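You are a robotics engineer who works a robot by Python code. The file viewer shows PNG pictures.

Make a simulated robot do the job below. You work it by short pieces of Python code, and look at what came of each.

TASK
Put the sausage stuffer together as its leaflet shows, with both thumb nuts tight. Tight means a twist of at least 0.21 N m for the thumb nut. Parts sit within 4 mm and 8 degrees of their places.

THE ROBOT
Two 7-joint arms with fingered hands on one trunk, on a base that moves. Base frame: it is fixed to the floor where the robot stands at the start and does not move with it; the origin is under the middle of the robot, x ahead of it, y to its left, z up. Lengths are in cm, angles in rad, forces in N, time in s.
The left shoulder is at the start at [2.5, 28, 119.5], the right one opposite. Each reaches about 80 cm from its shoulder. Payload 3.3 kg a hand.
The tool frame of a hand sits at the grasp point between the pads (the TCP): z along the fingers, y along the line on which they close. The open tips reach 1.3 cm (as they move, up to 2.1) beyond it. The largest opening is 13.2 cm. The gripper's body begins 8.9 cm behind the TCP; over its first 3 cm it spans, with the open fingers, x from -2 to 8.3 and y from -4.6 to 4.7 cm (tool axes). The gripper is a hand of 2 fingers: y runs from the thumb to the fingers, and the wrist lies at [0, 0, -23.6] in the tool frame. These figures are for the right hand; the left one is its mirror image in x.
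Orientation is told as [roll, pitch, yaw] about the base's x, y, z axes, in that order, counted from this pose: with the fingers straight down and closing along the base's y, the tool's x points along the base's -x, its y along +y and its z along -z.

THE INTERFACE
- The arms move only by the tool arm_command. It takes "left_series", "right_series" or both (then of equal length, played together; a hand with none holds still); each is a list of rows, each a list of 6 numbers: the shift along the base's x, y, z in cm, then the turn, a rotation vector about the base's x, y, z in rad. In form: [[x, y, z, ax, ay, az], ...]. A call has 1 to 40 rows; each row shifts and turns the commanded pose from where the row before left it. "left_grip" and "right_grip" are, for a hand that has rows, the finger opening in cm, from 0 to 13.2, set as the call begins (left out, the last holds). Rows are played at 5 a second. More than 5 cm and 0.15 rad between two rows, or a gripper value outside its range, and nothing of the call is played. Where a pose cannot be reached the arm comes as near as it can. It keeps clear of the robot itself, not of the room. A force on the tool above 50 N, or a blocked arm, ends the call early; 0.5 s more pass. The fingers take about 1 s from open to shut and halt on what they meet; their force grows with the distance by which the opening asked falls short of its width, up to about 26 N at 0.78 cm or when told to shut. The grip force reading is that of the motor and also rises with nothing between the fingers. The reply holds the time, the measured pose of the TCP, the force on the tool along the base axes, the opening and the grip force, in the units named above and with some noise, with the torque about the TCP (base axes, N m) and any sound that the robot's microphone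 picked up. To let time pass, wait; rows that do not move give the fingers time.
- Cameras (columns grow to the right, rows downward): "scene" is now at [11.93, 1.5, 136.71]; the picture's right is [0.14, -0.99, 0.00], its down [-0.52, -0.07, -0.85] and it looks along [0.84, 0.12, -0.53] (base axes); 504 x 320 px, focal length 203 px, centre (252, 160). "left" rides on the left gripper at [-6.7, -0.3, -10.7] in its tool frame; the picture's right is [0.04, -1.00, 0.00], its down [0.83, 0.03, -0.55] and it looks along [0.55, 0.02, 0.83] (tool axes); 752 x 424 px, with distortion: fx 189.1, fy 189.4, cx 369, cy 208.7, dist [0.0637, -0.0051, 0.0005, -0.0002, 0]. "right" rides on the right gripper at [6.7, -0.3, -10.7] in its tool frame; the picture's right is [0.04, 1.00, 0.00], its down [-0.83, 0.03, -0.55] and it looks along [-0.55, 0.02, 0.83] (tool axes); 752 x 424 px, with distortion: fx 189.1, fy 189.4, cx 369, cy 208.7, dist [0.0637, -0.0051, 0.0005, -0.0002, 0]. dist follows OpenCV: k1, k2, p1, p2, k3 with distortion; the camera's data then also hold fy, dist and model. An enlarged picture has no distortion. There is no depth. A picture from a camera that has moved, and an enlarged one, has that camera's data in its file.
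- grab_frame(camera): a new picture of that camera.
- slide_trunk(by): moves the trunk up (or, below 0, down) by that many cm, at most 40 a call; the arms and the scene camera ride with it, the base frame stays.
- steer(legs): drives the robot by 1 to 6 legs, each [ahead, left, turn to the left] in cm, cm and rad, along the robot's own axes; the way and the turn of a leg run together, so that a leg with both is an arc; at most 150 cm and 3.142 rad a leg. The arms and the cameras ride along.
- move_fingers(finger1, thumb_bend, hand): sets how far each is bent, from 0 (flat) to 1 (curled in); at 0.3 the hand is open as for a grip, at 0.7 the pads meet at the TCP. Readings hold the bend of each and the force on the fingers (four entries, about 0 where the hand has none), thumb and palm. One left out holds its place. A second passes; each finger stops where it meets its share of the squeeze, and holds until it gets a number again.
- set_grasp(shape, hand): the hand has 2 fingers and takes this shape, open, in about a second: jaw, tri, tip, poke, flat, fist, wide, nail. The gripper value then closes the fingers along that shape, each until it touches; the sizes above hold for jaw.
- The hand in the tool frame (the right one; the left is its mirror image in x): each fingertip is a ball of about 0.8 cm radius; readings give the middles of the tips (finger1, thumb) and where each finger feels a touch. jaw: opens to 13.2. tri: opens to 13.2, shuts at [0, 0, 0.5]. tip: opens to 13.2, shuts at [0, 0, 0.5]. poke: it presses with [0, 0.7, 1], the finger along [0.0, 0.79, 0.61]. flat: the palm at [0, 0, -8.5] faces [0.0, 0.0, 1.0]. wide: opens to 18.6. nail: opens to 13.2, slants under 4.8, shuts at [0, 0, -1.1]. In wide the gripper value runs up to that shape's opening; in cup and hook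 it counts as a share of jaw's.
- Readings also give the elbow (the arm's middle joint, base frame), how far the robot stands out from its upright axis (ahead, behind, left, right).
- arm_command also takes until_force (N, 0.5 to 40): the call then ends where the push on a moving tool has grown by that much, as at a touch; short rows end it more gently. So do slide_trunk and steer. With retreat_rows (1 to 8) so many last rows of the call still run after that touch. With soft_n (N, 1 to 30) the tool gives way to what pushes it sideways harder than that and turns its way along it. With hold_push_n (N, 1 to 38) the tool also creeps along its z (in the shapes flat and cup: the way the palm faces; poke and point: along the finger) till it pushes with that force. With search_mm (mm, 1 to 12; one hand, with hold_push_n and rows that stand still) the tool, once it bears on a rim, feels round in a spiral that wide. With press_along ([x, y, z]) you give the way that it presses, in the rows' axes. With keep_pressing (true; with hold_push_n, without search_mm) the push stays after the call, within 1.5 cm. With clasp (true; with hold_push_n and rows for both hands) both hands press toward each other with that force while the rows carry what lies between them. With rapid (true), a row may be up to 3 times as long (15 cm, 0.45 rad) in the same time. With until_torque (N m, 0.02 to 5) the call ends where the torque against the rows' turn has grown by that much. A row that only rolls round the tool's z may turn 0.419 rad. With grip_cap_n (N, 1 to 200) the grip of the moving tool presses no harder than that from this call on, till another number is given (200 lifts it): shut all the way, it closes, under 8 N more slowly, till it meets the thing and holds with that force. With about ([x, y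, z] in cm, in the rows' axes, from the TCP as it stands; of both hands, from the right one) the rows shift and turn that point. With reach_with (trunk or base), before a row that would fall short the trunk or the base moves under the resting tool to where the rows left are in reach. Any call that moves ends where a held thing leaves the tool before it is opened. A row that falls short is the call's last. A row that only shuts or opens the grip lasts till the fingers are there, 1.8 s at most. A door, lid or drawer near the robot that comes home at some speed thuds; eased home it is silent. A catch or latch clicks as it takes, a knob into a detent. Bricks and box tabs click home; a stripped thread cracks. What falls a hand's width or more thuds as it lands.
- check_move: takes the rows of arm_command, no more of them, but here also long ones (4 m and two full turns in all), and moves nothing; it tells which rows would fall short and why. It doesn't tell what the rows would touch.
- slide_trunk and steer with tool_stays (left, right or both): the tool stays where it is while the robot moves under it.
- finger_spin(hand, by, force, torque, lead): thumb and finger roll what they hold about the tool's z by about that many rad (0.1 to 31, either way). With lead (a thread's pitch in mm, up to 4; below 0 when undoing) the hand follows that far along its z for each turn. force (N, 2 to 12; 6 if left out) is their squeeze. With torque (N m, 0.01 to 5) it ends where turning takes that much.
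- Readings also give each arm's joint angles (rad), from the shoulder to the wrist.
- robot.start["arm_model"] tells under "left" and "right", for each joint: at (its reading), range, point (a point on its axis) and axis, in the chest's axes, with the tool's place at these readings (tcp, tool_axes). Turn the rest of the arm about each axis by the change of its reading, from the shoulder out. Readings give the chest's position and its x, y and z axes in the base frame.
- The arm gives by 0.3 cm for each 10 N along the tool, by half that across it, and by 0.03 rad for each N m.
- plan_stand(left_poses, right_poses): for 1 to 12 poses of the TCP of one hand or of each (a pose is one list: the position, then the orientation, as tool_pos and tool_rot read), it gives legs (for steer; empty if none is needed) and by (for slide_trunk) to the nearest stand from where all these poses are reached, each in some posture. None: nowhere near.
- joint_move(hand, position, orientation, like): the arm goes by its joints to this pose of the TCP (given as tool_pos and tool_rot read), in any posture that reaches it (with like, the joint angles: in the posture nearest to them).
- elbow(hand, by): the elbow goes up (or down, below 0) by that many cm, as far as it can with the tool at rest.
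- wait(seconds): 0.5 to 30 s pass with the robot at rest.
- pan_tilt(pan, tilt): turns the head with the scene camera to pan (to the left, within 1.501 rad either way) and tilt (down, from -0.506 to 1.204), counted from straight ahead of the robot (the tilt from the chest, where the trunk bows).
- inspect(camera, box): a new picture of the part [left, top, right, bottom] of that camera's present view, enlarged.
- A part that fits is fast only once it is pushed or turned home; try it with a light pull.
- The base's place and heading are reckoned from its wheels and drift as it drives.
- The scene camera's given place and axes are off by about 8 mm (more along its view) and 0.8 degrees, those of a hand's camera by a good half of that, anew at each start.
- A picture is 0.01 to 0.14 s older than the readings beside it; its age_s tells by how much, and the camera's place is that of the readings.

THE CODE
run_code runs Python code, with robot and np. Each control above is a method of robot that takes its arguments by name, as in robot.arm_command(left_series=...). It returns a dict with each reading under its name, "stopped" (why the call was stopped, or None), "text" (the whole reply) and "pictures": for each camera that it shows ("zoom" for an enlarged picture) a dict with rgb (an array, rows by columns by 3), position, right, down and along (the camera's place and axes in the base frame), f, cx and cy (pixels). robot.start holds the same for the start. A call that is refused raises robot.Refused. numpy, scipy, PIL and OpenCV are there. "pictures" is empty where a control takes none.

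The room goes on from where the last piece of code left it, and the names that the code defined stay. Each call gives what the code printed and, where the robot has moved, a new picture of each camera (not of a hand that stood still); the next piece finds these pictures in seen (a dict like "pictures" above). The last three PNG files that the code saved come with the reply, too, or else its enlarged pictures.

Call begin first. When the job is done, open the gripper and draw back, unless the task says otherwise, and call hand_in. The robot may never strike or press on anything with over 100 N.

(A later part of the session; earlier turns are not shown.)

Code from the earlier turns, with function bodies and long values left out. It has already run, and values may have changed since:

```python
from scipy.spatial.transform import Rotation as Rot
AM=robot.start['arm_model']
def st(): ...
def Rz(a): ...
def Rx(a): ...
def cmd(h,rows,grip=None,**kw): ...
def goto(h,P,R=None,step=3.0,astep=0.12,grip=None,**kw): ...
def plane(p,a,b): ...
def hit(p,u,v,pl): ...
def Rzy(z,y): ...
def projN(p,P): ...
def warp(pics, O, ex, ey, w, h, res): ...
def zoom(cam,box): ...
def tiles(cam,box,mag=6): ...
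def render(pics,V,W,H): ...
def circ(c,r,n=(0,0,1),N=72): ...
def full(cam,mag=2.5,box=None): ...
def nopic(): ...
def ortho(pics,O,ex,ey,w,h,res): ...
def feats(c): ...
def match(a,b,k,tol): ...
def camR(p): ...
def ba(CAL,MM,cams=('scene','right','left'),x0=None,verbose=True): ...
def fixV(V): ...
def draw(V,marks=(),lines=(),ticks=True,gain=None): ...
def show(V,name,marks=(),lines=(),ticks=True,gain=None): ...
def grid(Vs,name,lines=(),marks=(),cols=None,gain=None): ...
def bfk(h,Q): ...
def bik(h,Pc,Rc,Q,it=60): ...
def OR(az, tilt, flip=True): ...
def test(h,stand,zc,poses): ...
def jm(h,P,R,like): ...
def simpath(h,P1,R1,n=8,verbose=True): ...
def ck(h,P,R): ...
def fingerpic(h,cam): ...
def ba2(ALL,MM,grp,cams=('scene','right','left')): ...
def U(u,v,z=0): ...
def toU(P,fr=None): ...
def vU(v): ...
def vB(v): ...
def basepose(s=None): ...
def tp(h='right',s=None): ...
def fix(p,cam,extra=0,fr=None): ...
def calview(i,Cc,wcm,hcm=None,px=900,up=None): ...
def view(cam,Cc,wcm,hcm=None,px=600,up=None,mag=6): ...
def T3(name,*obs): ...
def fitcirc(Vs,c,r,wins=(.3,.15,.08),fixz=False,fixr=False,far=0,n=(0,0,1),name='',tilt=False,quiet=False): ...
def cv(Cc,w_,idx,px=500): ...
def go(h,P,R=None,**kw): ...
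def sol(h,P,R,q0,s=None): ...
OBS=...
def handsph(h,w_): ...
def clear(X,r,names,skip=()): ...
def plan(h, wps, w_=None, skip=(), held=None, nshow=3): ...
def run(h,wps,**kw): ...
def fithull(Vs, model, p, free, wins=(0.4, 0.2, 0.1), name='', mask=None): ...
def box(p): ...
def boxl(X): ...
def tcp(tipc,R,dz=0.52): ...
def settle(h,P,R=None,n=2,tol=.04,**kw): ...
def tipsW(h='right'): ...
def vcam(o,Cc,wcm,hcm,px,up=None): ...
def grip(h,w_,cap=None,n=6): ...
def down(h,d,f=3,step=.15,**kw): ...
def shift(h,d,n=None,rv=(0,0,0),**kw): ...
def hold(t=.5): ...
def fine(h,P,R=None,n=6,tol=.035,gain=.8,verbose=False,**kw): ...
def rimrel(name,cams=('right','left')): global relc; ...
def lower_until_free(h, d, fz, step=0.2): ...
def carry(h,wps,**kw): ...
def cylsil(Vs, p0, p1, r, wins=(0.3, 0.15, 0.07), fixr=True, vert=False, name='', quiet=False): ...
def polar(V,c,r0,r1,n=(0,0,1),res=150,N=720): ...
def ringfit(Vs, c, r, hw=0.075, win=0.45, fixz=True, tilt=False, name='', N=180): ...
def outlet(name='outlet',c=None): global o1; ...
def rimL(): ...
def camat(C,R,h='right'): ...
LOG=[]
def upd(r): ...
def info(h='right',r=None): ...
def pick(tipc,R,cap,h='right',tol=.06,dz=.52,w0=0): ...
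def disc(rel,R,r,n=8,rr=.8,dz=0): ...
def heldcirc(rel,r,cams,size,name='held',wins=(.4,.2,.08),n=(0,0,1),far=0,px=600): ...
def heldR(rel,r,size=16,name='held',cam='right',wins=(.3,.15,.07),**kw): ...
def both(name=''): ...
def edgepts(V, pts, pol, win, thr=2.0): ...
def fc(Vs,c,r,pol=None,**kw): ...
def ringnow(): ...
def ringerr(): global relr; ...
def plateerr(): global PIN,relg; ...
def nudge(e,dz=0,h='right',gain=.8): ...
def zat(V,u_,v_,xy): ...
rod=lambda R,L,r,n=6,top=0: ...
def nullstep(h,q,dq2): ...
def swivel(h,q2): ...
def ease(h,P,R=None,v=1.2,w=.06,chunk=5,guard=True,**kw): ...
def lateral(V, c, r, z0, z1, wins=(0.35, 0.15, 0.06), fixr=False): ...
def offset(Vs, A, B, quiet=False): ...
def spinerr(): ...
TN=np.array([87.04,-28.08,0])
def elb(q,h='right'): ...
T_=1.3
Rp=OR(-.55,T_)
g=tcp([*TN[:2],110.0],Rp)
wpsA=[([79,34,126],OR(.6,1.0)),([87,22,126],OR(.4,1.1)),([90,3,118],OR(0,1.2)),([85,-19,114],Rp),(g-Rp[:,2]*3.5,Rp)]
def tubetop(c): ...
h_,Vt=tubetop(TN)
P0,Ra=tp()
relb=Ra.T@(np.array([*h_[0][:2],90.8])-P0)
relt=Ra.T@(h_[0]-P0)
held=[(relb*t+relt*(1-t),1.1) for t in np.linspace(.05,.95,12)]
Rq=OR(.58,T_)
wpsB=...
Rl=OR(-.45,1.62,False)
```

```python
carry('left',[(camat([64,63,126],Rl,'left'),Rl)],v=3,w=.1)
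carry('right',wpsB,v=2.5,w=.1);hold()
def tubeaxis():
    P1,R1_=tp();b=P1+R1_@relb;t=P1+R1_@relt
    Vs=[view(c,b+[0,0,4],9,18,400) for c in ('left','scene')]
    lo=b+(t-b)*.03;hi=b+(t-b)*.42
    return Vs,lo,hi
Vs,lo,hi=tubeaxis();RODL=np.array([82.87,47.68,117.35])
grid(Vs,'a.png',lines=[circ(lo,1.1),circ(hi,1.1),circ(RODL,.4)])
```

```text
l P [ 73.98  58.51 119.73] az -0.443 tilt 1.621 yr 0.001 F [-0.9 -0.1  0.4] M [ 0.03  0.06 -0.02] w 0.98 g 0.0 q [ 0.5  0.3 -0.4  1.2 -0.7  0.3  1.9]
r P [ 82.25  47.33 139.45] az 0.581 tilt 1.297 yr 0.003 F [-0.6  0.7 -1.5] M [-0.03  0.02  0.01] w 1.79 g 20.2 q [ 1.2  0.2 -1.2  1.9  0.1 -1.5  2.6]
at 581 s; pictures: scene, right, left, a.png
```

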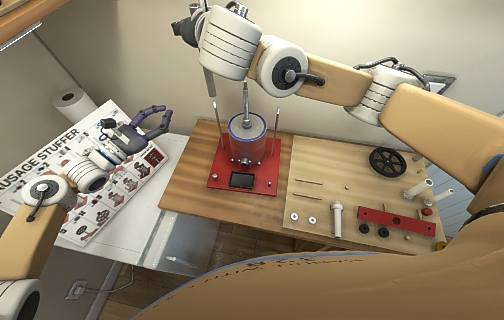

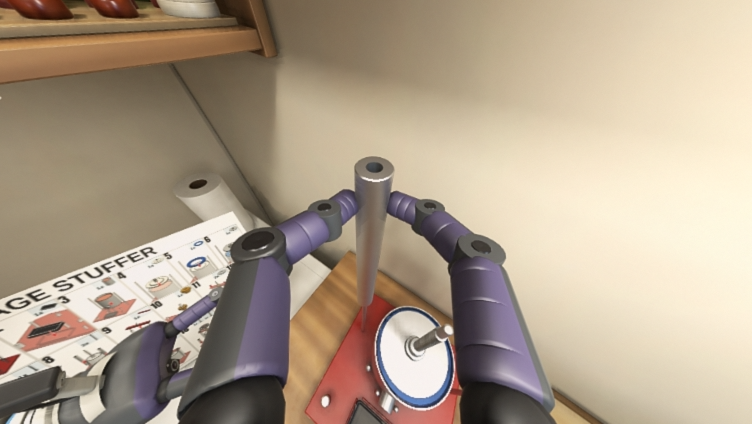

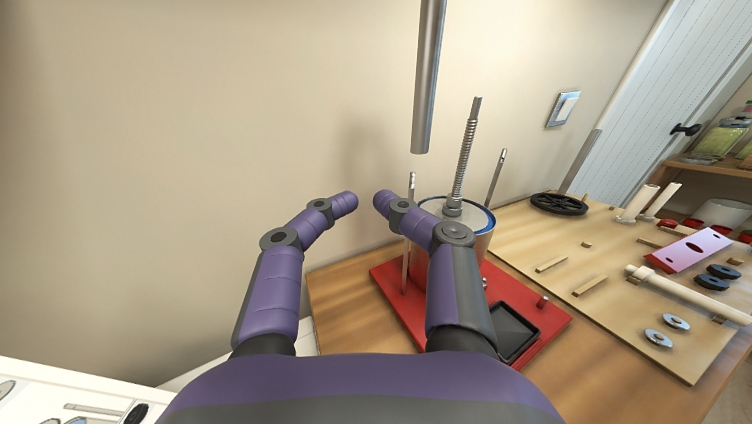

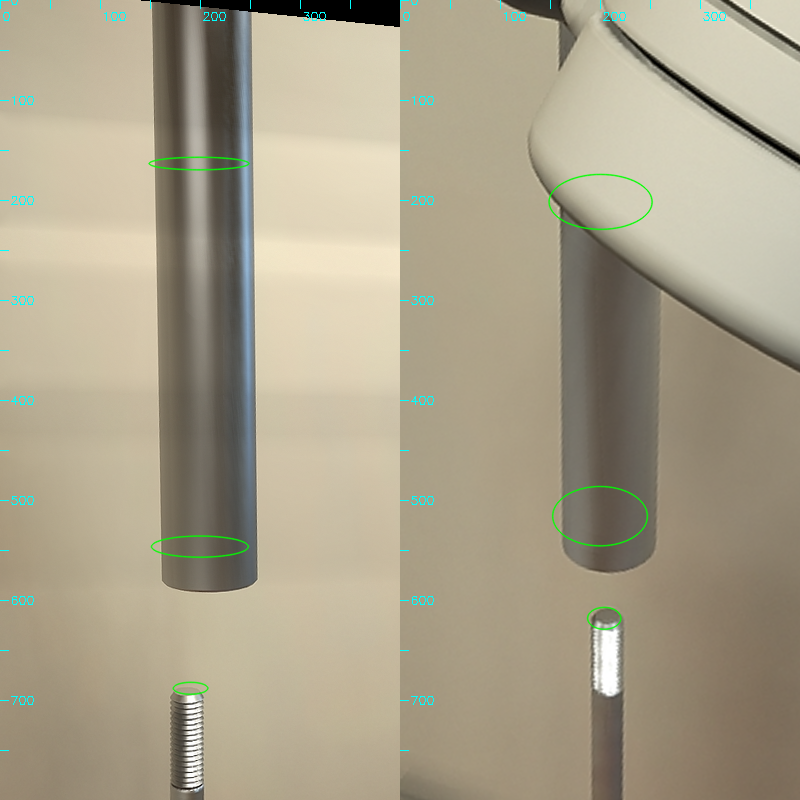

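```python
def solve2(rows):
    N=np.array([r[0] for r in rows]);y=np.array([r[1] for r in rows]);return np.linalg.lstsq(N,y,rcond=None)[0]
def tubetilt():
    global relb,relt
    P1,R1_=tp();b=P1+R1_@relb;t=P1+R1_@relt;rows=[];pos=[]
    for cm,f0,f1 in (('left',.04,.42),('right',.06,.7),('scene',.03,.22)):
        V=view(cm,b+(t-b)*(f0+f1)/2,6,14 if cm!='right' else 12,350);q=[]
        for f in (f0,f1):
            c=b+(t-b)*f;n,s_,rr,sd=lateral(V,c,1.09,c[2]-.6,c[2]+.6,wins=(.5,.2,.08));q.append((n,s_-c[:2]@n,rr,c))
        n=q[0][0];sl=(q[1][1]-q[0][1])/(q[1][3][2]-q[0][3][2]);wt=1 if cm!='scene' else .4
        rows.append((n*wt,sl*wt));pos.append((n*wt,q[0][1]*wt));print('  ',cm,'slope %.4f r %.2f %.2f'%(sl,q[0][2],q[1][2]))
    ds=solve2(rows);db=solve2(pos);b=b+np.r_[db,0];t=t+np.r_[db+ds*22,0];relb=R1_.T@(b-P1);relt=R1_.T@(t-P1)
    ax=(t-b)/np.linalg.norm(t-b);print('tilt',ax[:2].round(4).tolist(),'foot',b);return ax,b
def straighten():
    ax,b=tubetilt();rv=np.cross(ax,[0,0,1])
    if np.linalg.norm(rv)>.008:
        P1,R1_=tp();Rn=Rot.from_rotvec(rv).as_matrix()@R1_;ease('right',b-Rn@relb,Rn,guard=False);hold();tubetilt()
def tubeerr(rod,cams=('left','scene','right')):
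    P1,R1_=tp();b=P1+R1_@relb
    Vs=[view(c,[*rod[:2],117.6],5,7,350) for c in cams]
    e=offset(Vs,(b,1.09,b[2]+.2,b[2]+1.3),(rod,.39,115.4,116.6));print('   foot z %.2f'%b[2]);return e,Vs
straighten();e,Vs=tubeerr(RODL);nudge(e,-1.2);e,Vs=tubeerr(RODL);grid(Vs,'a.png')
```

```text
left slope 0.0119 r 1.09 1.09
   right slope -0.0034 r 1.12 1.10
   scene slope -0.0016 r 1.10 1.10
tilt [0.0171, 0.0044] foot [ 82.47  47.45 120.09]
   left slope 0.0056 r 1.10 1.10
   right slope -0.0045 r 1.12 1.09
   scene slope -0.0000 r 1.10 1.10
tilt [0.0089, 0.0026] foot [ 82.35  47.39 119.92]
need [0.57 0.35]  left 0.630 (r 1.09 0.39) scene 0.034 (r 1.10 0.40) right 0.058 (r 1.09 0.39)
   foot z 119.92
need [0.25 0.03]  left 0.174 (r 1.09 0.39) scene 0.001 (r 1.09 0.37) right -0.170 (r 1.07 0.39)
   foot z 118.79
at 584 s; pictures: scene, right, a.png
```

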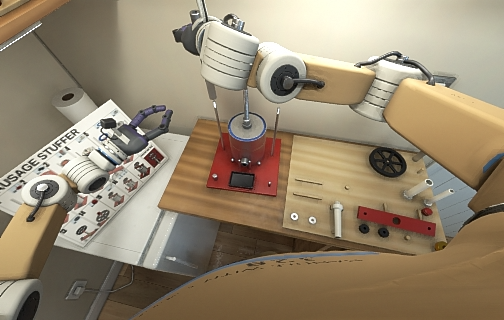

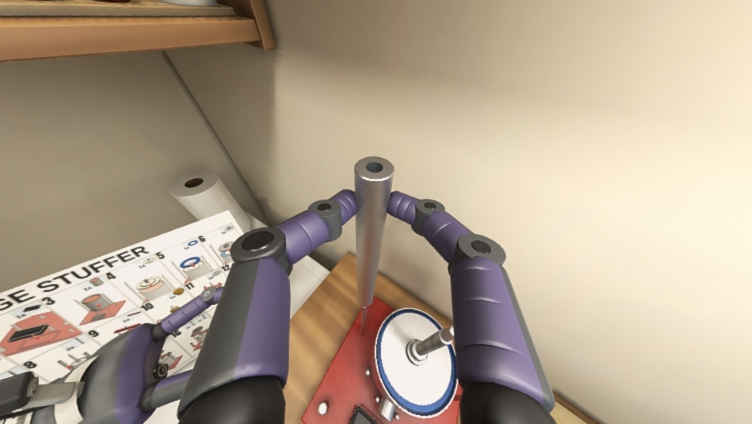

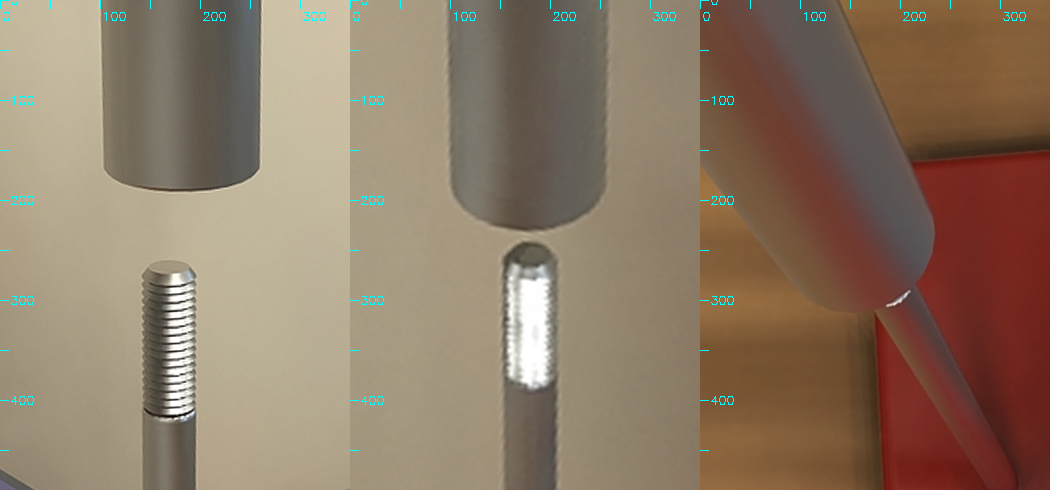

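```python
def servo(errf,dzs,tol=.05,n=5):
    e,Vs=errf()
    for dz in dzs: nudge(e,dz);e,Vs=errf()
    for i in range(n):
        if np.linalg.norm(e)<tol: break
        nudge(e,-.02,gain=.6);e,Vs=errf()
    return e,Vs
ef=lambda:tubeerr(RODL,('left','scene'))
e,Vs=servo(ef,[-.6,-.4]);info()
if np.linalg.norm(e)<.09:
    down('right',2.0,f=2,step=.1);hold();info();e,Vs=tubeerr(RODL,('left','scene'))
grid(Vs,'a.png')
```

```text
need [0.17 0.08]  left 0.172 (r 1.09 0.39) scene 0.000 (r 1.09 0.37)
   foot z 118.79
need [-0.01  0.05]  left 0.032 (r 1.09 0.39) scene 0.050 (r 1.10 0.40)
   foot z 118.26
need [-0.08 -0.06]  left -0.097 (r 1.09 0.39) scene -0.023 (r 1.09 0.37)
   foot z 117.90
need [ 0.12 -0.01]  left 0.072 (r 1.10 0.39) scene -0.055 (r 1.10 0.40)
   foot z 117.77
need [-0.06 -0.1 ]  left -0.110 (r 1.09 0.39) scene -0.063 (r 1.09 0.40)
   foot z 117.86
need [-0.1  -0.04]  left -0.093 (r 1.09 0.36) scene 0.006 (r 1.09 0.38)
   foot z 117.88
need [-0.02  0.02]  left 0.004 (r 1.09 0.39) scene 0.025 (r 1.09 0.40)
   foot z 117.88
r P [ 82.47  47.58 137.22] az 0.580 tilt 1.319 yr 0.014 F [-0.7 -0.6 -0.7] M [0.04 0.   0.01] w 1.79 g 19.8 q [ 1.2  0.3 -1.3  1.9  0.2 -1.5  2.7]
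r P [ 82.48  47.64 135.16] az 0.581 tilt 1.318 yr 0.013 F [ 0.1  0.1 -1.9] M [ 0.03  0.02 -0.03] w 1.79 g 20.2 q [ 1.3  0.3 -1.5  1.8  0.2 -1.5  2.8]
need [ 0.23 -0.02]  left 0.129 (r 1.09 0.39) scene -0.111 (r 1.09 0.38)
   foot z 115.82
at 594 s; pictures: scene, right, a.png
```

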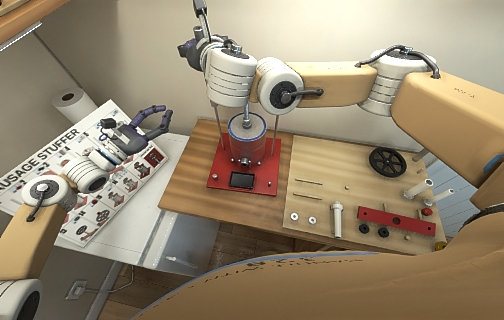

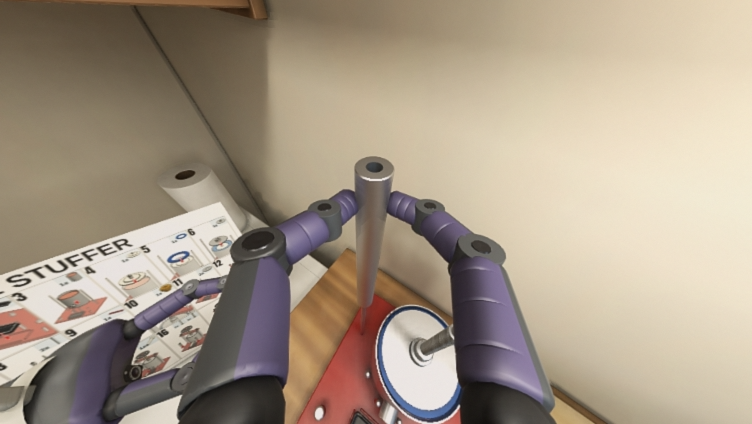

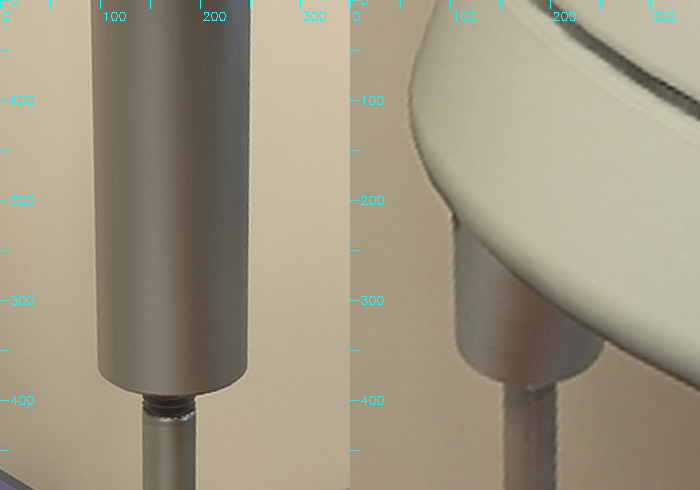

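```python
def slide(zend,relf,h='right',stage=3,f=5,kf=.03):
    for i in range(30):
        P1,R1_=tp(h);zb=(P1+R1_@relf)[2];d=min(stage,zb-zend)
        if d<.12: break
        r=down(h,d,f=f,step=.4);r2=cmd(h,[[0]*6]*2);F=vU(r2[h+'_ft_force'])
        print('   z %.2f'%(tp(h)[0]+tp(h)[1]@relf)[2],tp(h)[0][:2],'F',F.round(1),np.array(r2[h+'_joint angles']).round(1))
        if 'out of reach' in r['text'] or 'leant' in r['text']: return False
        if np.linalg.norm(F[:2])>1.8: cmd(h,[np.r_[vB(np.r_[np.clip(F[:2]*kf,-.15,.15),0]),0,0,0],[0]*6])
        elif r['stopped'] and F[2]>0: return False
    return True
slide(92.6,relb);info()
```

```text
z 112.80 [82.37 47.63] F [ 0.2  0.5 -1.8] [ 1.3  0.3 -1.6  1.8  0.5 -1.4  2.7]
   z 109.75 [82.45 47.53] F [-0.1 -0.3 -1.6] [ 1.3  0.3 -1.8  1.8  0.7 -1.4  2.6]
   z 106.67 [82.31 47.64] F [-0.7 -0.1 -1.8] [ 1.2  0.2 -1.9  1.7  0.8 -1.3  2.6]
   z 103.54 [82.44 47.62] F [ 0.5 -0.2 -1.6] [ 1.2  0.2 -1.9  1.6  0.9 -1.3  2.6]
   z 100.62 [82.37 47.51] F [ 0.1 -1.3 -2.4] [ 1.1  0.2 -1.9  1.5  0.9 -1.2  2.6]
   z 97.44 [82.33 47.59] F [ 0.9 -1.  -1.3] [ 1.   0.2 -1.9  1.4  0.9 -1.1  2.6]
   z 94.45 [82.4  47.55] F [ 0.  -0.4 -2.6] [ 0.9  0.1 -1.9  1.3  0.9 -1.   2.6]
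   z 92.77 [82.43 47.6 ] F [ 0.6 -0.3 -0.7] [ 0.9  0.1 -1.9  1.2  0.9 -1.   2.6]
   z 92.43 [82.36 47.54] F [ 2.1  0.1 -1.5] [ 0.9  0.1 -1.9  1.2  0.9 -0.9  2.6]
r P [ 82.48  47.62 111.85] az 0.579 tilt 1.320 yr 0.014 F [-1.5 -0.9 -2.3] M [ 0.02 -0.02 -0.01] w 1.83 g 19.7 q [ 0.9  0.1 -1.9  1.2  0.9 -0.9  2.6]
at 617 s; pictures: scene, right
```

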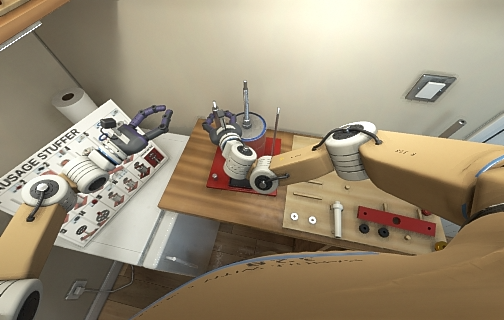

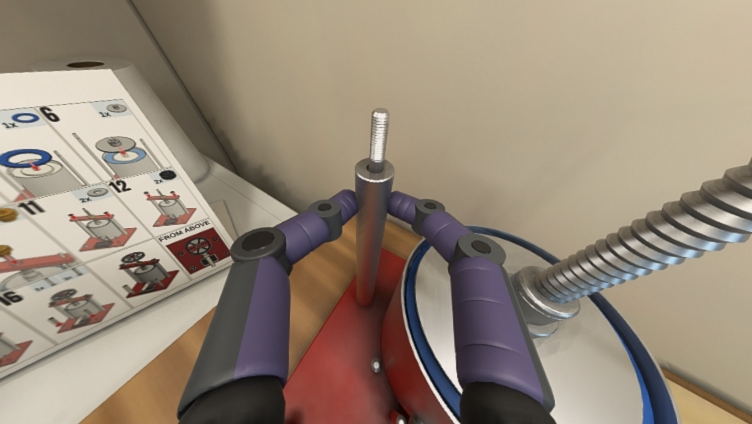

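```python
down('right',1.0,f=3,step=.1);hold();info();print('foot',(tp()[0]+tp()[1]@relb))
grip('right',3.8);P,R=tp()
OBS['tubeL']=(82.87,47.68,1.15,113.9)
Rp=OR(-.55,T_);TF=np.array([93.08,-28.25,0]);g=tcp([*TF[:2],110.0],Rp)
wps=[(P-R[:,2]*3+[0,0,.5],R),([79.5,45.7,129.5],OR(.55,1.25)),([85,30,130],OR(.45,1.25)),([90,16,124],OR(.25,1.25)),([90,0,117],OR(0,1.25)),([88,-19,113],Rp),(g-Rp[:,2]*3.5,Rp)]
plan('right',wps,w_=3.8)
```

```text
>> t=618.9 stopped in row 9 (right hand): the force on the tool changed by as much as was asked; the commanded pose now lies on the row's line, as far along as the tool got
r P [ 82.48  47.57 111.27] az 0.579 tilt 1.320 yr 0.013 F [-0.1  0.1 -0.7] M [ 0.01 -0.   -0.03] w 1.80 g 19.8 q [ 0.8  0.1 -1.8  1.2  0.9 -0.9  2.6]
foot [83.01 47.75 91.93]
 -> [ 80.06  46.02 112.51] margin 0.43 [ 0.4  0.  -1.1  1.4  0.9 -0.5  1.8] tubeL-tip 0.7; rodL-tip 1.4; stud-j1 1.5
 -> [ 79.5  45.7 129.5] margin 0.15 [ 0.5 -0.3 -0.9  1.8  1.3 -0.9  0.9] tubeL-tip 1.9; spindleA-j1 2.5; rodL-tip 2.6
 -> [ 85.  30. 130.] margin 0.15 [ 0.3 -0.2 -0.4  2.2  1.2 -1.   0.6] spindleA-tip 3.4; wall-tip 9.6; rodL-tip 11.7
 -> [ 90.  16. 124.] margin 0.25 [ 0.   0.4 -0.3  2.2  0.6 -1.   1.6] wall-tip 5.1; spindleA-j2 6.1; rodR-j2 9.0
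 -> [ 90.   0. 117.] margin 0.28 [-0.3  0.3  0.2  2.1  0.3 -0.7  1.9] wall-tip 5.1; rodR-j1 10.4; spindleA-j1 17.2
 -> [ 88. -19. 113.] margin 0.40 [-0.3  0.2  0.4  1.9  0.6 -0.5  1.7] wall-tip 5.8; tubeF-tip 7.1; nozB-j1 11.7
 -> [ 89.78 -26.23 111.08] margin 0.57 [-0.2  0.2  0.8  1.6  0.2 -0.4  1.8] tubeF-tip 2.4; wall-tip 4.6; nozB-body 9.1
  check: every row is in reach
at 621 s; pictures: scene, right
```

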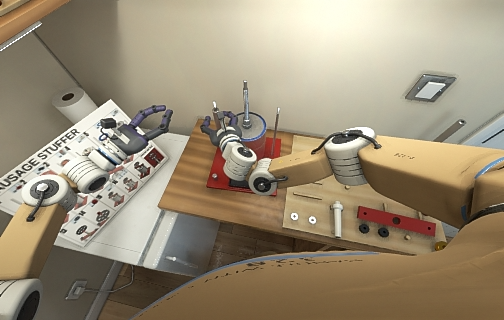

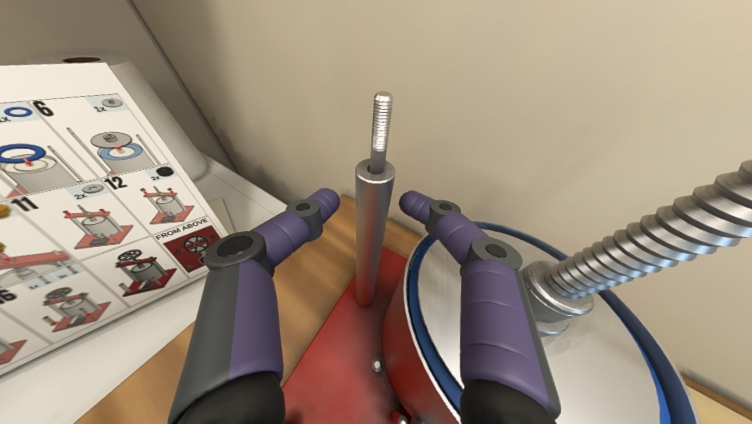

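```python
wps=[(P-R[:,2]*3+[0,0,.5],R),([79.5,45.7,129.5],OR(.6,1.15)),([85,30,130],OR(.45,1.15)),([90,16,124],OR(.25,1.2)),([90,0,117],OR(0,1.25)),([88,-19,113],Rp),(g-Rp[:,2]*3.5,Rp)]
carry('right',wps[:2],v=2.5,w=.1) and carry('right',wps[2:],v=3,w=.1);grip('right',4.2);hold()
h_,Vt=tubetop(TF);show(Vt,'a.png',lines=[circ(*h_)]);print(min(l['right_joint angles'][1] for l in LOG[-30:]))
```

```text
r P [ 79.3   45.63 129.46] az 0.601 tilt 1.153 yr 0.002 F [-0.1 -0.9  0.3] M [ 0.04 -0.01  0.01] w 3.66 g 0.0 q [ 1.1  0.2 -1.5  1.9  1.  -1.5  2.1]
  >> t=637.4 right hand out of reach, approached as far as the arm can: row 2 (row 2: joint 3, 7 at its end (1 is at the shoulder); short by 2.0 cm and 0.035 rad)
r P [ 89.59  17.81 124.65] az 0.275 tilt 1.183 yr -0.000 F [ 0.5 -0.5 -0.2] M [ 0.01 -0.    0.01] w 3.66 g 0.1 q [ 1.7  0.9 -2.6  2.3  0.8 -1.3  3. ]
numpy/_core/fromnumeric.py:3860: RuntimeWarning: Mean of empty slice.
  return _methods._mean(a, axis=axis, dtype=dtype,
numpy/_core/_methods.py:144: RuntimeWarning: invalid value encountered in scalar divide
  ret = ret.dtype.type(ret / rcount)
hole         [ 93.08 -28.25 112.8 ] r 0.456 med nan n 0 
(array([0.98, 0.22]), np.float64(84.58233585251318), np.float64(1.1), np.float64(0.0)) vs 84.58233585251318
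0.106
at 639 s; pictures: scene, right, a.png
```

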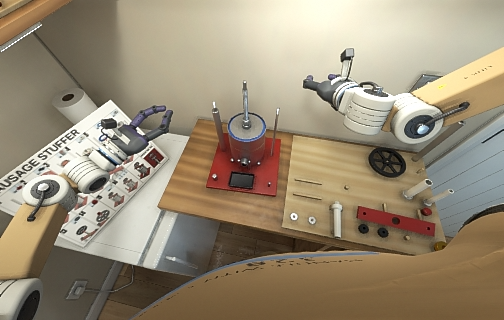

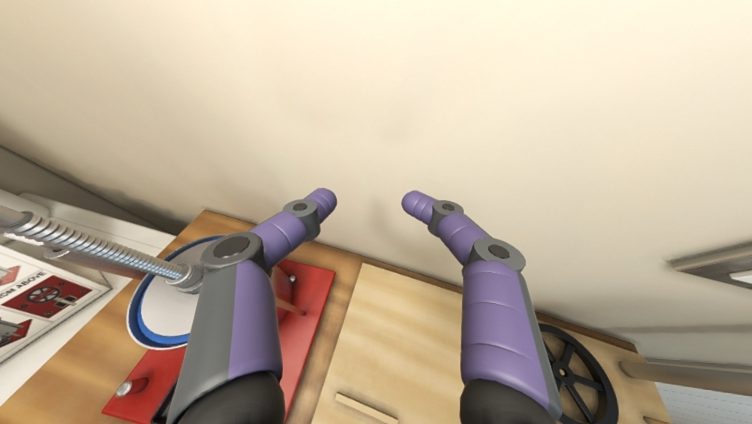

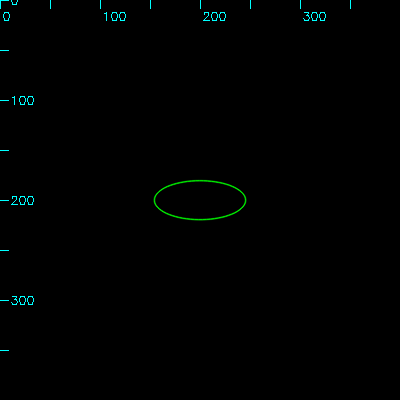

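```python
print(toU(st()['right_elbow']))
for i in range(3):
    upd(robot.elbow(hand='right',by=-10));info();print(toU(st()['right_elbow']))
    if st()['right_joint angles'][2]>-1.1: break
def ease(h,P,R=None,v=1.2,w=.06,chunk=5,guard=True,**kw):
    P0,Ra=tp(h);R=Ra if R is None else R;P=np.array(P,float);rv0=Rot.from_matrix(R@Ra.T).as_rotvec()
    m=int(max(1,np.ceil(np.linalg.norm(P-P0)/chunk),np.ceil(np.linalg.norm(rv0)/.2)))
    for i in range(1,m+1):
        Pc,Rc=tp(h);d=vB(P0+(P-P0)*i/m-Pc);rv=vB(Rot.from_matrix(Rot.from_rotvec(rv0*i/m).as_matrix()@Ra@Rc.T).as_rotvec())
        n=int(min(38,max(2,np.ceil(1.5*np.linalg.norm(d)/v),np.ceil(1.5*np.linalg.norm(rv)/w))))
        t=np.linspace(0,1,n+1);s_=np.diff(3*t*t-2*t**3)
        r=cmd(h,[np.r_[d*k,rv*k] for k in s_]+[[0]*6],**kw)
        if r['stopped'] or 'out of reach' in r['text'] or 'leant' in r['text']: return False
        q=r['right_joint angles']
        if guard and h=='right':
            if q[1]<(-.1 if i==m else .0): swivel(h,.22)
            elif q[1]>.35 and (q[2]<-1.7 or q[6]>2.75) and q[6]>0: upd(robot.elbow(hand='right',by=-5))
    return True
carry('right',wps[3:],v=3,w=.1);hold()
if abs(tp()[0][1]+26)<1: h_,Vt=tubetop(TF);show(Vt,'a.png',lines=[circ(*h_)])
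```

```text
[ 71.22  -9.29 147.63]
r P [ 89.55  17.61 124.63] az 0.275 tilt 1.183 yr -0.000 F [-0.2 -0.5  0.7] M [0.   0.01 0.  ] w 4.00 g 0.1 q [ 1.1  1.  -1.8  2.2  1.3 -1.3  2.2]
[ 68.93 -11.02 137.33]
r P [ 89.54  17.86 124.45] az 0.274 tilt 1.180 yr 0.001 F [ 0.5  0.5 -0.7] M [0. 0. 0.] w 4.02 g 0.1 q [ 0.4  0.8 -0.9  2.3  1.1 -1.2  1.7]
[ 62.21 -10.71 127.28]
r P [ 89.84 -26.23 110.98] az -0.553 tilt 1.298 yr 0.001 F [-0.2  0.  -1. ] M [0.   0.   0.01] w 4.03 g 0.0 q [-0.5  0.9 -0.1  1.6  0.9 -0.7  2.6]
hole         [ 93.22 -28.21 112.8 ] r 0.481 med 0.001 n 114 
(array([0.53, 0.85]), np.float64(25.922646025995423), np.float64(1.103137491155475), np.float64(0.002858617346332623)) vs 25.914830898526592
at 656 s; pictures: scene, right, a.png
```

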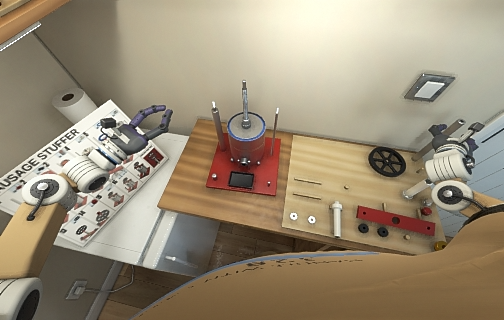

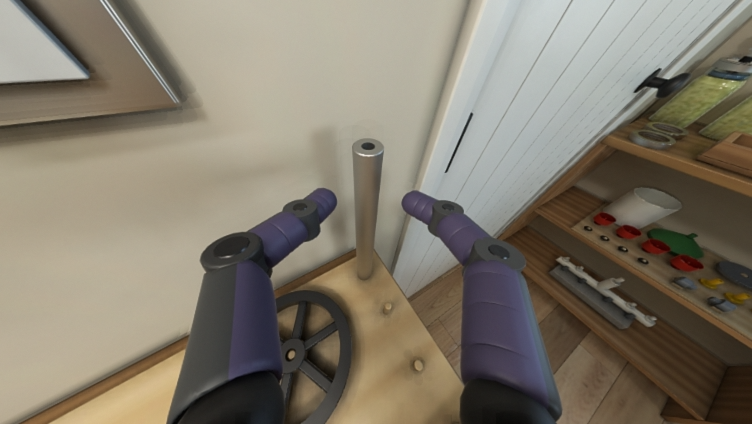

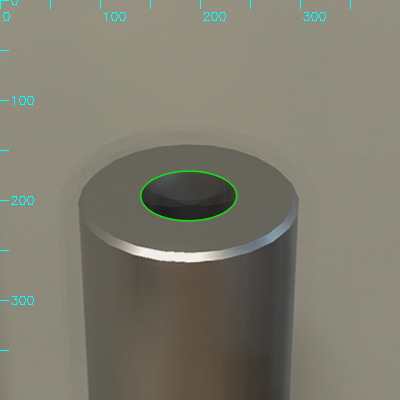

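```python
pick([*h_[0][:2],110.0],Rp,20)
P0,Ra=tp();relb=Ra.T@(np.array([*h_[0][:2],90.8])-P0);relt=Ra.T@(h_[0]-P0)
shift('right',[0,0,2.5],8,until_force=12);shift('right',[0,0,2.5],5,until_force=6);hold();info()
OBS.pop('tubeF');RODR=np.array([83.82,28.05,117.35])
held=[(relb*t+relt*(1-t),1.1) for t in np.linspace(.05,.95,12)]
for az in (.7,1.0):
    Rq=OR(az,T_)
    wpsB=[([89,-22,115],OR(-.45,T_)),([89,-8,116],OR(-.2,T_)),([91,8,120],OR(.15,T_)),([91,22,130],OR(.55,T_)),([90.5,27,139.3],OR(az,T_)),(tcp([*RODR[:2],139.2],Rq),Rq)]
    plan('right',wpsB+[(tcp([*RODR[:2],125],Rq),Rq),(tcp([*RODR[:2],111.1],Rq),Rq)],held=held,skip=('rodR',))
```

```text
pos err [-0.06 -0.02 -0.05]
r P [ 92.86 -27.92 110.17] az -0.555 tilt 1.298 yr 0.001 F [ 0.4 -0.6  0.5] M [-0.   -0.02  0.04] w 1.48 g 19.8 q [-0.4  0.9 -0.   1.4  0.7 -0.6  2.6]
  forces [19.0, 0.1, 0.1, 0.0, 19.0, 0.0] touch [[0.0, 1.15, 0.5], [0.01, -0.88, 0.46]]
r P [ 92.83 -27.93 115.06] az -0.549 tilt 1.299 yr 0.000 F [-0.1  0.2 -1.8] M [-0.02  0.01 -0.02] w 1.48 g 20.0 q [-0.6  0.9  0.1  1.6  0.7 -0.7  2.6]
 -> [ 89. -22. 115.] margin 0.54 [-0.3  0.1  0.7  1.9  0.2 -0.5  1.8] wheel-HELD 2.7; wall-tip 2.9; table-HELD 4.8
 -> [ 89.  -8. 116.] margin 0.44 [-0.4  0.2  0.4  2.1  0.3 -0.6  1.8] wheel-HELD 2.8; table-HELD 4.9; wall-tip 6.1
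 -> [ 91.   8. 120.] margin 0.36 [-0.2  0.3  0.1  2.2  0.3 -0.7  1.8] wall-HELD 4.4; wheel-HELD 4.8; table-HELD 6.1
 -> [ 91.  22. 130.] margin 0.29 [ 0.2  0.2  0.3  2.2 -0.8 -1.   2.3] wall-tip 4.0; cyl-HELD 10.5; table-HELD 10.6
 -> [ 90.5  27.  139.3] margin -1.00 [ 0.7  0.4  0.1  2.1 -1.5 -1.   3. ] wall-tip 4.0; shelf-j5 6.2; cyl-HELD 10.4
 -> [ 83.44  27.73 139.34] margin -1.00 [ 1.4  1.  -1.   2.4 -1.3 -1.   3. ] shelf-j5 4.6; wall-tip 5.8; spindleA-HELD 8.0
 -> [ 83.44  27.73 125.14] margin -1.00 [ 0.3  0.9 -0.8  2.3  0.4 -0.9  2.3] cyl-HELD 2.0; shelf-j5 6.1; spindleA-tip 7.1
 -> [ 83.44  27.73 111.24] margin 0.27 [-0.1  0.4 -0.3  1.9  0.1 -0.4  1.9] table-HELD -0.0; cyl-HELD 2.0; stud-tip 6.3
  check: right hand would fall short: row 13, 14, 15, 16 (row 13: joint 5, 7 at its end (1 is at the shoulder); short by 1.9 cm and 0.017 rad; another posture of the arm reaches the last pose; with reach_with the robot looks for a place from which the rows are in reach)
 -> [ 89. -22. 115.] margin 0.54 [-0.3  0.1  0.7  1.9  0.2 -0.5  1.8] wheel-HELD 2.7; wall-tip 2.9; table-HELD 4.8
 -> [ 89.  -8. 116.] margin 0.44 [-0.4  0.2  0.4  2.1  0.3 -0.6  1.8] wheel-HELD 2.8; table-HELD 4.9; wall-tip 6.1
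 -> [ 91.   8. 120.] margin 0.36 [-0.2  0.3  0.1  2.2  0.3 -0.7  1.8] wall-HELD 4.4; wheel-HELD 4.8; table-HELD 6.1
 -> [ 91.  22. 130.] margin 0.29 [ 0.2  0.2  0.3  2.2 -0.8 -1.   2.3] wall-tip 4.0; cyl-HELD 10.5; table-HELD 10.6
 -> [ 90.5  27.  139.3] margin 0.05 [ 0.7  0.8 -0.   2.  -1.2 -0.4  2.9] wall-j2 3.7; shelf-j5 6.2; cyl-HELD 10.3
 -> [ 83.55  27.63 139.34] margin -1.00 [ 0.6  0.8 -0.   2.3 -1.2 -0.5  3. ] wall-j2 5.1; shelf-j5 5.7; spindleA-HELD 8.0
 -> [ 83.55  27.63 125.14] margin -1.00 [ 0.1  0.5  0.2  2.1 -0.9 -0.5  2.4] cyl-HELD 2.0; stud-HELD 7.2; shelf-j5 7.3
 -> [ 83.55  27.63 111.24] margin 0.41 [-0.1  0.3  0.1  1.7 -0.7 -0.2  1.9] table-HELD -0.0; cyl-HELD 2.0; stud-tip 6.6
  check: right hand would fall short: row 14, 15 (row 14: joint 5, 7 at its end (1 is at the shoulder); short by 0.7 cm and 0.0 rad; another posture of the arm reaches the last pose; with reach_with the robot looks for a place from which the rows are in reach)
at 667 s; pictures: scene, right
```

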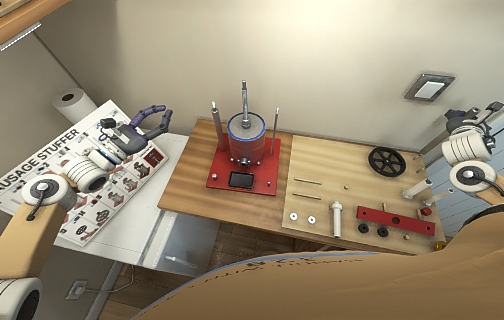

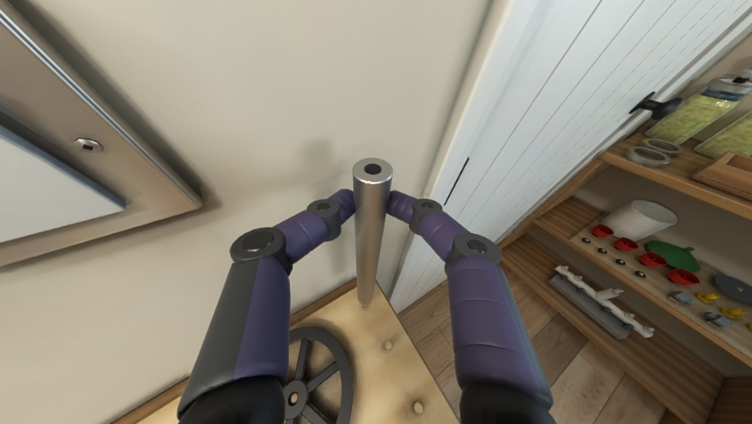

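```python
def best(h,P,R,stand=None,zc=None,n=40,fam=1):
    stand=basepose() if stand is None else stand;zc=zc or st()['chest position'][2]
    Cc=Rz(stand[2]);cp=np.array([stand[0],stand[1],zc])+Cc@[0.4,0,0];rs=np.random.RandomState(0)
    Q=np.array([.5,.3,-.7,1.8,.3,-1,2*fam])+rs.randn(n,7)*[.6,.3,.8,.3,.7,.4,.4];rg=np.array(AM[h]['range']);Q=np.clip(Q,rg[:,0],rg[:,1])
    Q,e,m,pts=bik(h,np.tile(Cc.T@(np.array(P)-cp),(n,1)),np.tile(Cc.T@R,(n,1,1)),Q);m=np.where((e<.2)&(Q[:,6]*fam>0)&(Q[:,1]>-.08),m,-1);j=m.argmax()
    return round(m[j],2),Q[j].round(1)
b=basepose()
for back in (0,5,9):
    sd=b-np.r_[back*np.cos(b[2]),back*np.sin(b[2]),0]
    for az in (.4,.6,.9):
        R=OR(az,1.3);print(back,az,[best('right',tcp([*RODR[:2],z],R),R,sd) for z in (139.2,111)])
```

```text
0 0.4 [(np.float64(0.09), array([ 0.8,  0.7, -0.8,  2.4,  0. , -1.7,  2.6])), (np.float64(0.67), array([-0. ,  0.3, -0.7,  1.8,  0.8, -0.5,  1.7]))]
0 0.6 [(np.float64(0.06), array([ 0.4,  0.1, -0.3,  2.5,  0.3, -1.5,  1.5])), (np.float64(0.68), array([ 0.2,  0.7, -1.1,  1.8,  0.8, -0.5,  2.1]))]
0 0.9 [(np.float64(-1.0), array([ 0.6, -0.1,  0. ,  2.4,  1.1, -1.9,  0.3])), (np.float64(0.72), array([-0.1,  0.3, -0. ,  1.8, -0.4, -0.2,  1.9]))]
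5 0.4 [(np.float64(0.3), array([ 1.2,  0.7, -1.4,  2.2,  0.8, -1.6,  2.2])), (np.float64(0.7), array([ 0.2,  0.3, -0.8,  1.6,  0.8, -0.5,  1.8]))]
5 0.6 [(np.float64(0.28), array([ 0.6,  0.1, -0.3,  2.2,  0.9, -1.5,  1. ])), (np.float64(0.84), array([ 0.3,  0.6, -0.9,  1.7,  0.6, -0.5,  2.2]))]
5 0.9 [(np.float64(-1.0), array([ 0.8, -0.3,  0.2,  2.1,  1.1, -1.8,  0. ])), (np.float64(0.9), array([ 0.1,  0.5, -0.4,  1.6, -0.2, -0.2,  2.1]))]
9 0.4 [(np.float64(0.49), array([ 1. ,  0.5, -1. ,  2. ,  0.9, -1.5,  1.8])), (np.float64(0.73), array([ 0.4,  0.3, -0.9,  1.5,  0.7, -0.6,  2. ]))]
9 0.6 [(np.float64(0.36), array([ 0.6, -0. ,  0.1,  2.1, -0.6, -1.3,  2. ])), (np.float64(0.86), array([ 0.3,  0.5, -0.8,  1.5,  0.4, -0.4,  2.1]))]
9 0.9 [(np.float64(0.14), array([ 0.8,  0.5, -0. ,  1.9, -1.2, -0.7,  2.9])), (np.float64(0.88), array([ 0.3,  0.5, -0.4,  1.4, -0.2, -0.1,  2.1]))]
at 667 s; pictures: none, as the robot has not moved
```

```python
carry('right',[([89,-22,115],OR(-.45,T_)),([90,0,117],OR(-.1,T_))],v=2.5,w=.1)
r=upd(robot.steer(legs=[[-8,0,0]]));print(basepose());info();info('left')
Rq=OR(.45,T_)
wpsB=[([88,10,122],OR(.2,T_)),([89,21,134],OR(.4,T_)),([88,26,139.3],Rq),(tcp([*RODR[:2],139.2],Rq),Rq)]
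plan('right',wpsB+[(tcp([*RODR[:2],125],Rq),Rq),(tcp([*RODR[:2],111.1],Rq),Rq)],held=held,skip=('rodR',))
```

```text
r P [ 89.9   -0.13 116.91] az -0.101 tilt 1.304 yr 0.001 F [ 0.1 -0.9 -1.2] M [-0.   -0.01  0.01] w 1.48 g 20.1 q [-0.3  0.6 -0.3  2.1  1.  -0.7  1.8]
[21.96 21.41  0.49]
r P [ 82.94  -3.81 116.87] az -0.101 tilt 1.300 yr 0.002 F [-0.1  0.6 -1.8] M [ 0.01 -0.   -0.02] w 1.48 g 20.1 q [-0.3  0.6 -0.3  2.1  1.  -0.7  1.8]
l P [ 67.05  54.62 119.8 ] az -0.449 tilt 1.622 yr 0.001 F [ 0.1  0.5 -0.1] M [0.03 0.01 0.  ] w 0.98 g 0.1 q [ 0.5  0.3 -0.4  1.2 -0.7  0.3  1.9]
 -> [ 88.  10. 122.] margin 0.43 [ 0.   0.3 -0.1  2.   0.4 -0.8  1.7] table-HELD 7.1; wall-HELD 7.4; wheel-HELD 9.0
 -> [ 89.  21. 134.] margin 0.45 [ 0.4  0.2 -0.1  2.   0.1 -1.2  1.7] wall-tip 6.2; cyl-HELD 12.5; table-HELD 12.9
 -> [ 88.   26.  139.3] margin 0.49 [ 0.6  0.2 -0.3  2.   0.3 -1.3  1.6] wall-tip 6.3; shelf-cam 7.7; spindleA-HELD 10.9
 -> [ 83.37  27.83 139.34] margin 0.43 [ 0.8  0.5 -0.9  2.1  0.8 -1.4  1.7] shelf-cam 7.7; spindleA-HELD 8.0; wall-tip 8.3
 -> [ 83.37  27.83 125.14] margin 0.43 [ 0.3  0.3 -0.6  1.9  0.7 -0.9  1.6] cyl-HELD 2.0; spindleA-j2 6.5; stud-HELD 7.2
 -> [ 83.37  27.83 111.24] margin 0.59 [ 0.2  0.2 -0.5  1.6  0.5 -0.4  1.8] table-HELD -0.0; cyl-HELD 2.0; stud-j2 5.7
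  check: every row is in reach
at 676 s; pictures: scene, right, left
```

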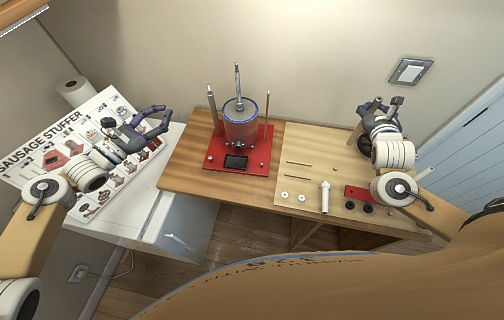

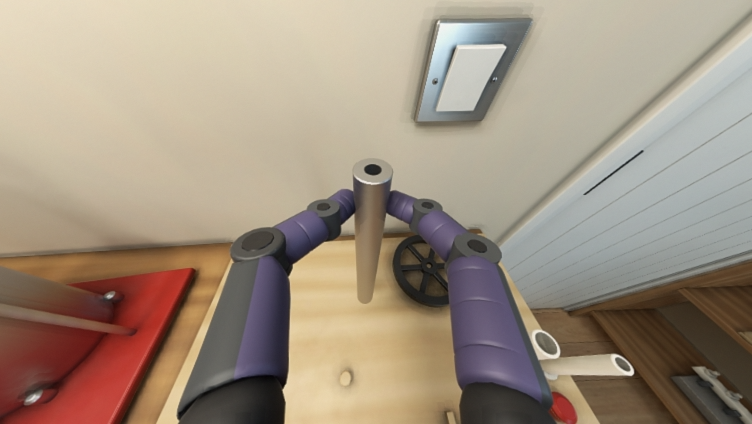

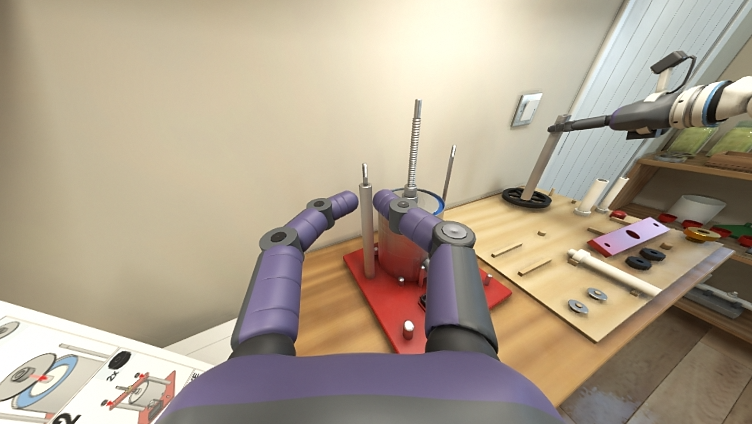

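```python
carry('right',wpsB,v=2.5,w=.1);hold()
straighten()
e,Vs=tubeerr(RODR);grid(Vs,'a.png')
```

```text
r P [ 83.37  27.88 139.32] az 0.452 tilt 1.302 yr -0.003 F [-0.6  0.4 -2. ] M [-0.03  0.01 -0.03] w 1.47 g 19.9 q [ 0.8  0.5 -0.6  2.1 -0.  -1.4  2.3]
   left slope -0.0207 r 1.09 1.09
   right slope -0.0085 r 1.06 1.10
   scene slope -0.0111 r 1.09 1.09
tilt [-0.0159, -0.0206] foot [ 84.03  28.38 119.94]
   left slope 0.0026 r 1.09 1.09
   right slope -0.0015 r 1.09 1.08
   scene slope 0.0021 r 1.09 1.09
tilt [0.0023, 0.0018] foot [ 83.9   28.41 120.03]
need [-0.1  -0.23]  left -0.232 (r 1.09 0.38) scene -0.211 (r 1.09 0.39) right -0.188 (r 1.09 0.36)
   foot z 120.03
at 691 s; pictures: scene, right, a.png
```

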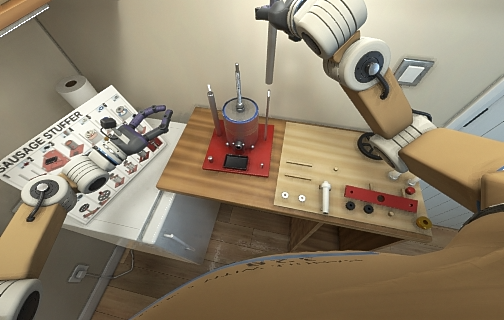

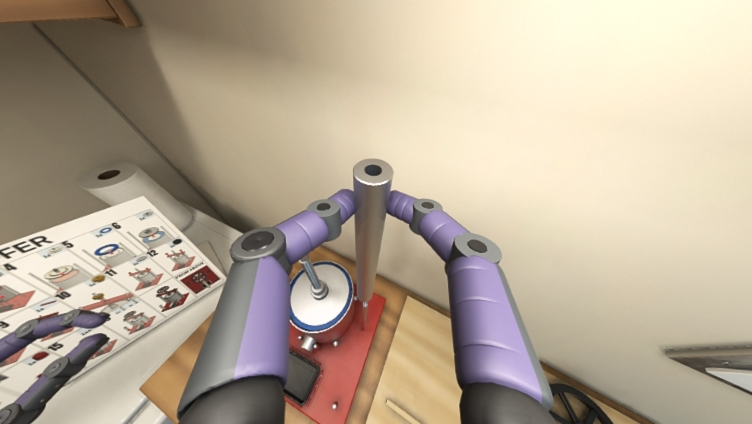

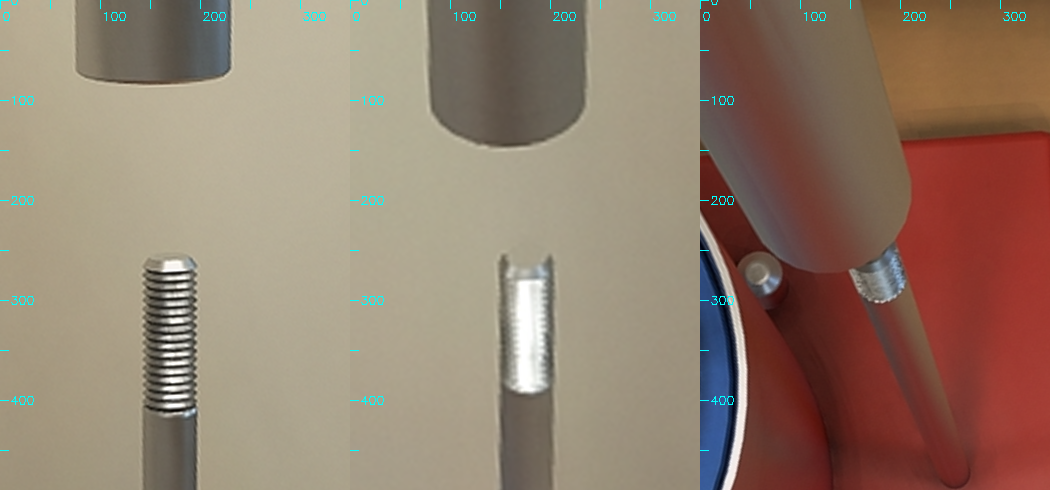

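```python
ef=lambda:tubeerr(RODR,('left','scene'))
e,Vs=servo(ef,[-1.1,-.7,-.4],tol=.06);info()
if np.linalg.norm(e)<.1:
    r=down('right',2.0,f=2,step=.1);hold();info();zf=(tp()[0]+tp()[1]@relb)[2];print('foot',zf)
    if zf<116.5:
        slide(92.6,relb);down('right',1.2,f=3,step=.1);hold();info();print('foot',(tp()[0]+tp()[1]@relb))
nopic()
```

```text
need [-0.11 -0.22]  left -0.230 (r 1.09 0.38) scene -0.213 (r 1.09 0.39)
   foot z 120.03
need [0.18 0.14]  left 0.228 (r 1.09 0.38) scene 0.118 (r 1.10 0.38)
   foot z 118.91
need [-0.1  -0.04]  left -0.101 (r 1.09 0.38) scene -0.032 (r 1.09 0.39)
   foot z 118.34
need [-0.04 -0.08]  left -0.084 (r 1.09 0.38) scene -0.071 (r 1.09 0.39)
   foot z 117.88
need [-0.02 -0.08]  left -0.070 (r 1.09 0.38) scene -0.076 (r 1.09 0.39)
   foot z 117.92
need [-0.02 -0.07]  left -0.062 (r 1.09 0.38) scene -0.069 (r 1.10 0.39)
   foot z 117.91
need [-0.04  0.07]  left 0.016 (r 1.09 0.38) scene 0.071 (r 1.10 0.39)
   foot z 117.84
need [ 0.   -0.02]  left -0.013 (r 1.09 0.38) scene -0.022 (r 1.10 0.39)
   foot z 117.73
r P [ 83.51  28.08 137.11] az 0.451 tilt 1.281 yr 0.011 F [-0.3 -0.5 -2.4] M [0.   0.02 0.01] w 1.47 g 19.9 q [ 0.7  0.5 -0.6  2.1  0.  -1.4  2.4]
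r P [ 83.59  27.98 135.14] az 0.452 tilt 1.279 yr 0.011 F [-0.3 -0.8 -1.4] M [-0.01  0.02 -0.02] w 1.47 g 20.1 q [ 0.8  0.6 -0.8  2.1  0.1 -1.4  2.4]
foot 115.75806234996664
   z 112.76 [83.49 28.07] F [-0.  -0.2 -2.8] [ 0.9  0.7 -1.1  2.1  0.2 -1.3  2.6]
   z 109.71 [83.45 27.99] F [ 0.9  0.3 -1.7] [ 1.   0.8 -1.4  2.   0.5 -1.3  2.6]
   z 106.60 [83.61 27.98] F [-0.2  0.1 -2.2] [ 1.1  0.7 -1.6  2.   0.7 -1.2  2.5]
   z 103.61 [83.58 28.11] F [ 0.3  0.5 -1.8] [ 1.1  0.7 -1.7  1.9  0.8 -1.1  2.5]
   z 100.62 [83.39 28.07] F [-0.1  0.  -2.1] [ 1.   0.7 -1.7  1.8  0.9 -1.1  2.5]
   z 97.49 [83.62 28.08] F [ 0.9  0.9 -2.6] [ 0.9  0.6 -1.8  1.7  0.9 -1.   2.5]
   z 94.53 [83.4  28.02] F [ 0.2 -0.9 -2.9] [ 0.9  0.6 -1.8  1.6  0.9 -0.9  2.6]
   z 92.53 [83.44 28.01] F [-0.3  0.1 -1.5] [ 0.9  0.6 -1.8  1.5  0.9 -0.9  2.6]
  >> t=726.1 stopped in row 11 (right hand): the force on the tool changed by as much as was asked; the commanded pose now lies on the row's line, as far along as the tool got
r P [ 83.48  28.1  111.16] az 0.452 tilt 1.281 yr 0.011 F [0.5 0.5 0.8] M [ 0.02 -0.01 -0.01] w 1.47 g 19.7 q [ 0.9  0.6 -1.8  1.5  0.9 -0.9  2.6]
foot [83.87 28.19 91.78]
at 727 s; pictures: scene, right, none.png
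```

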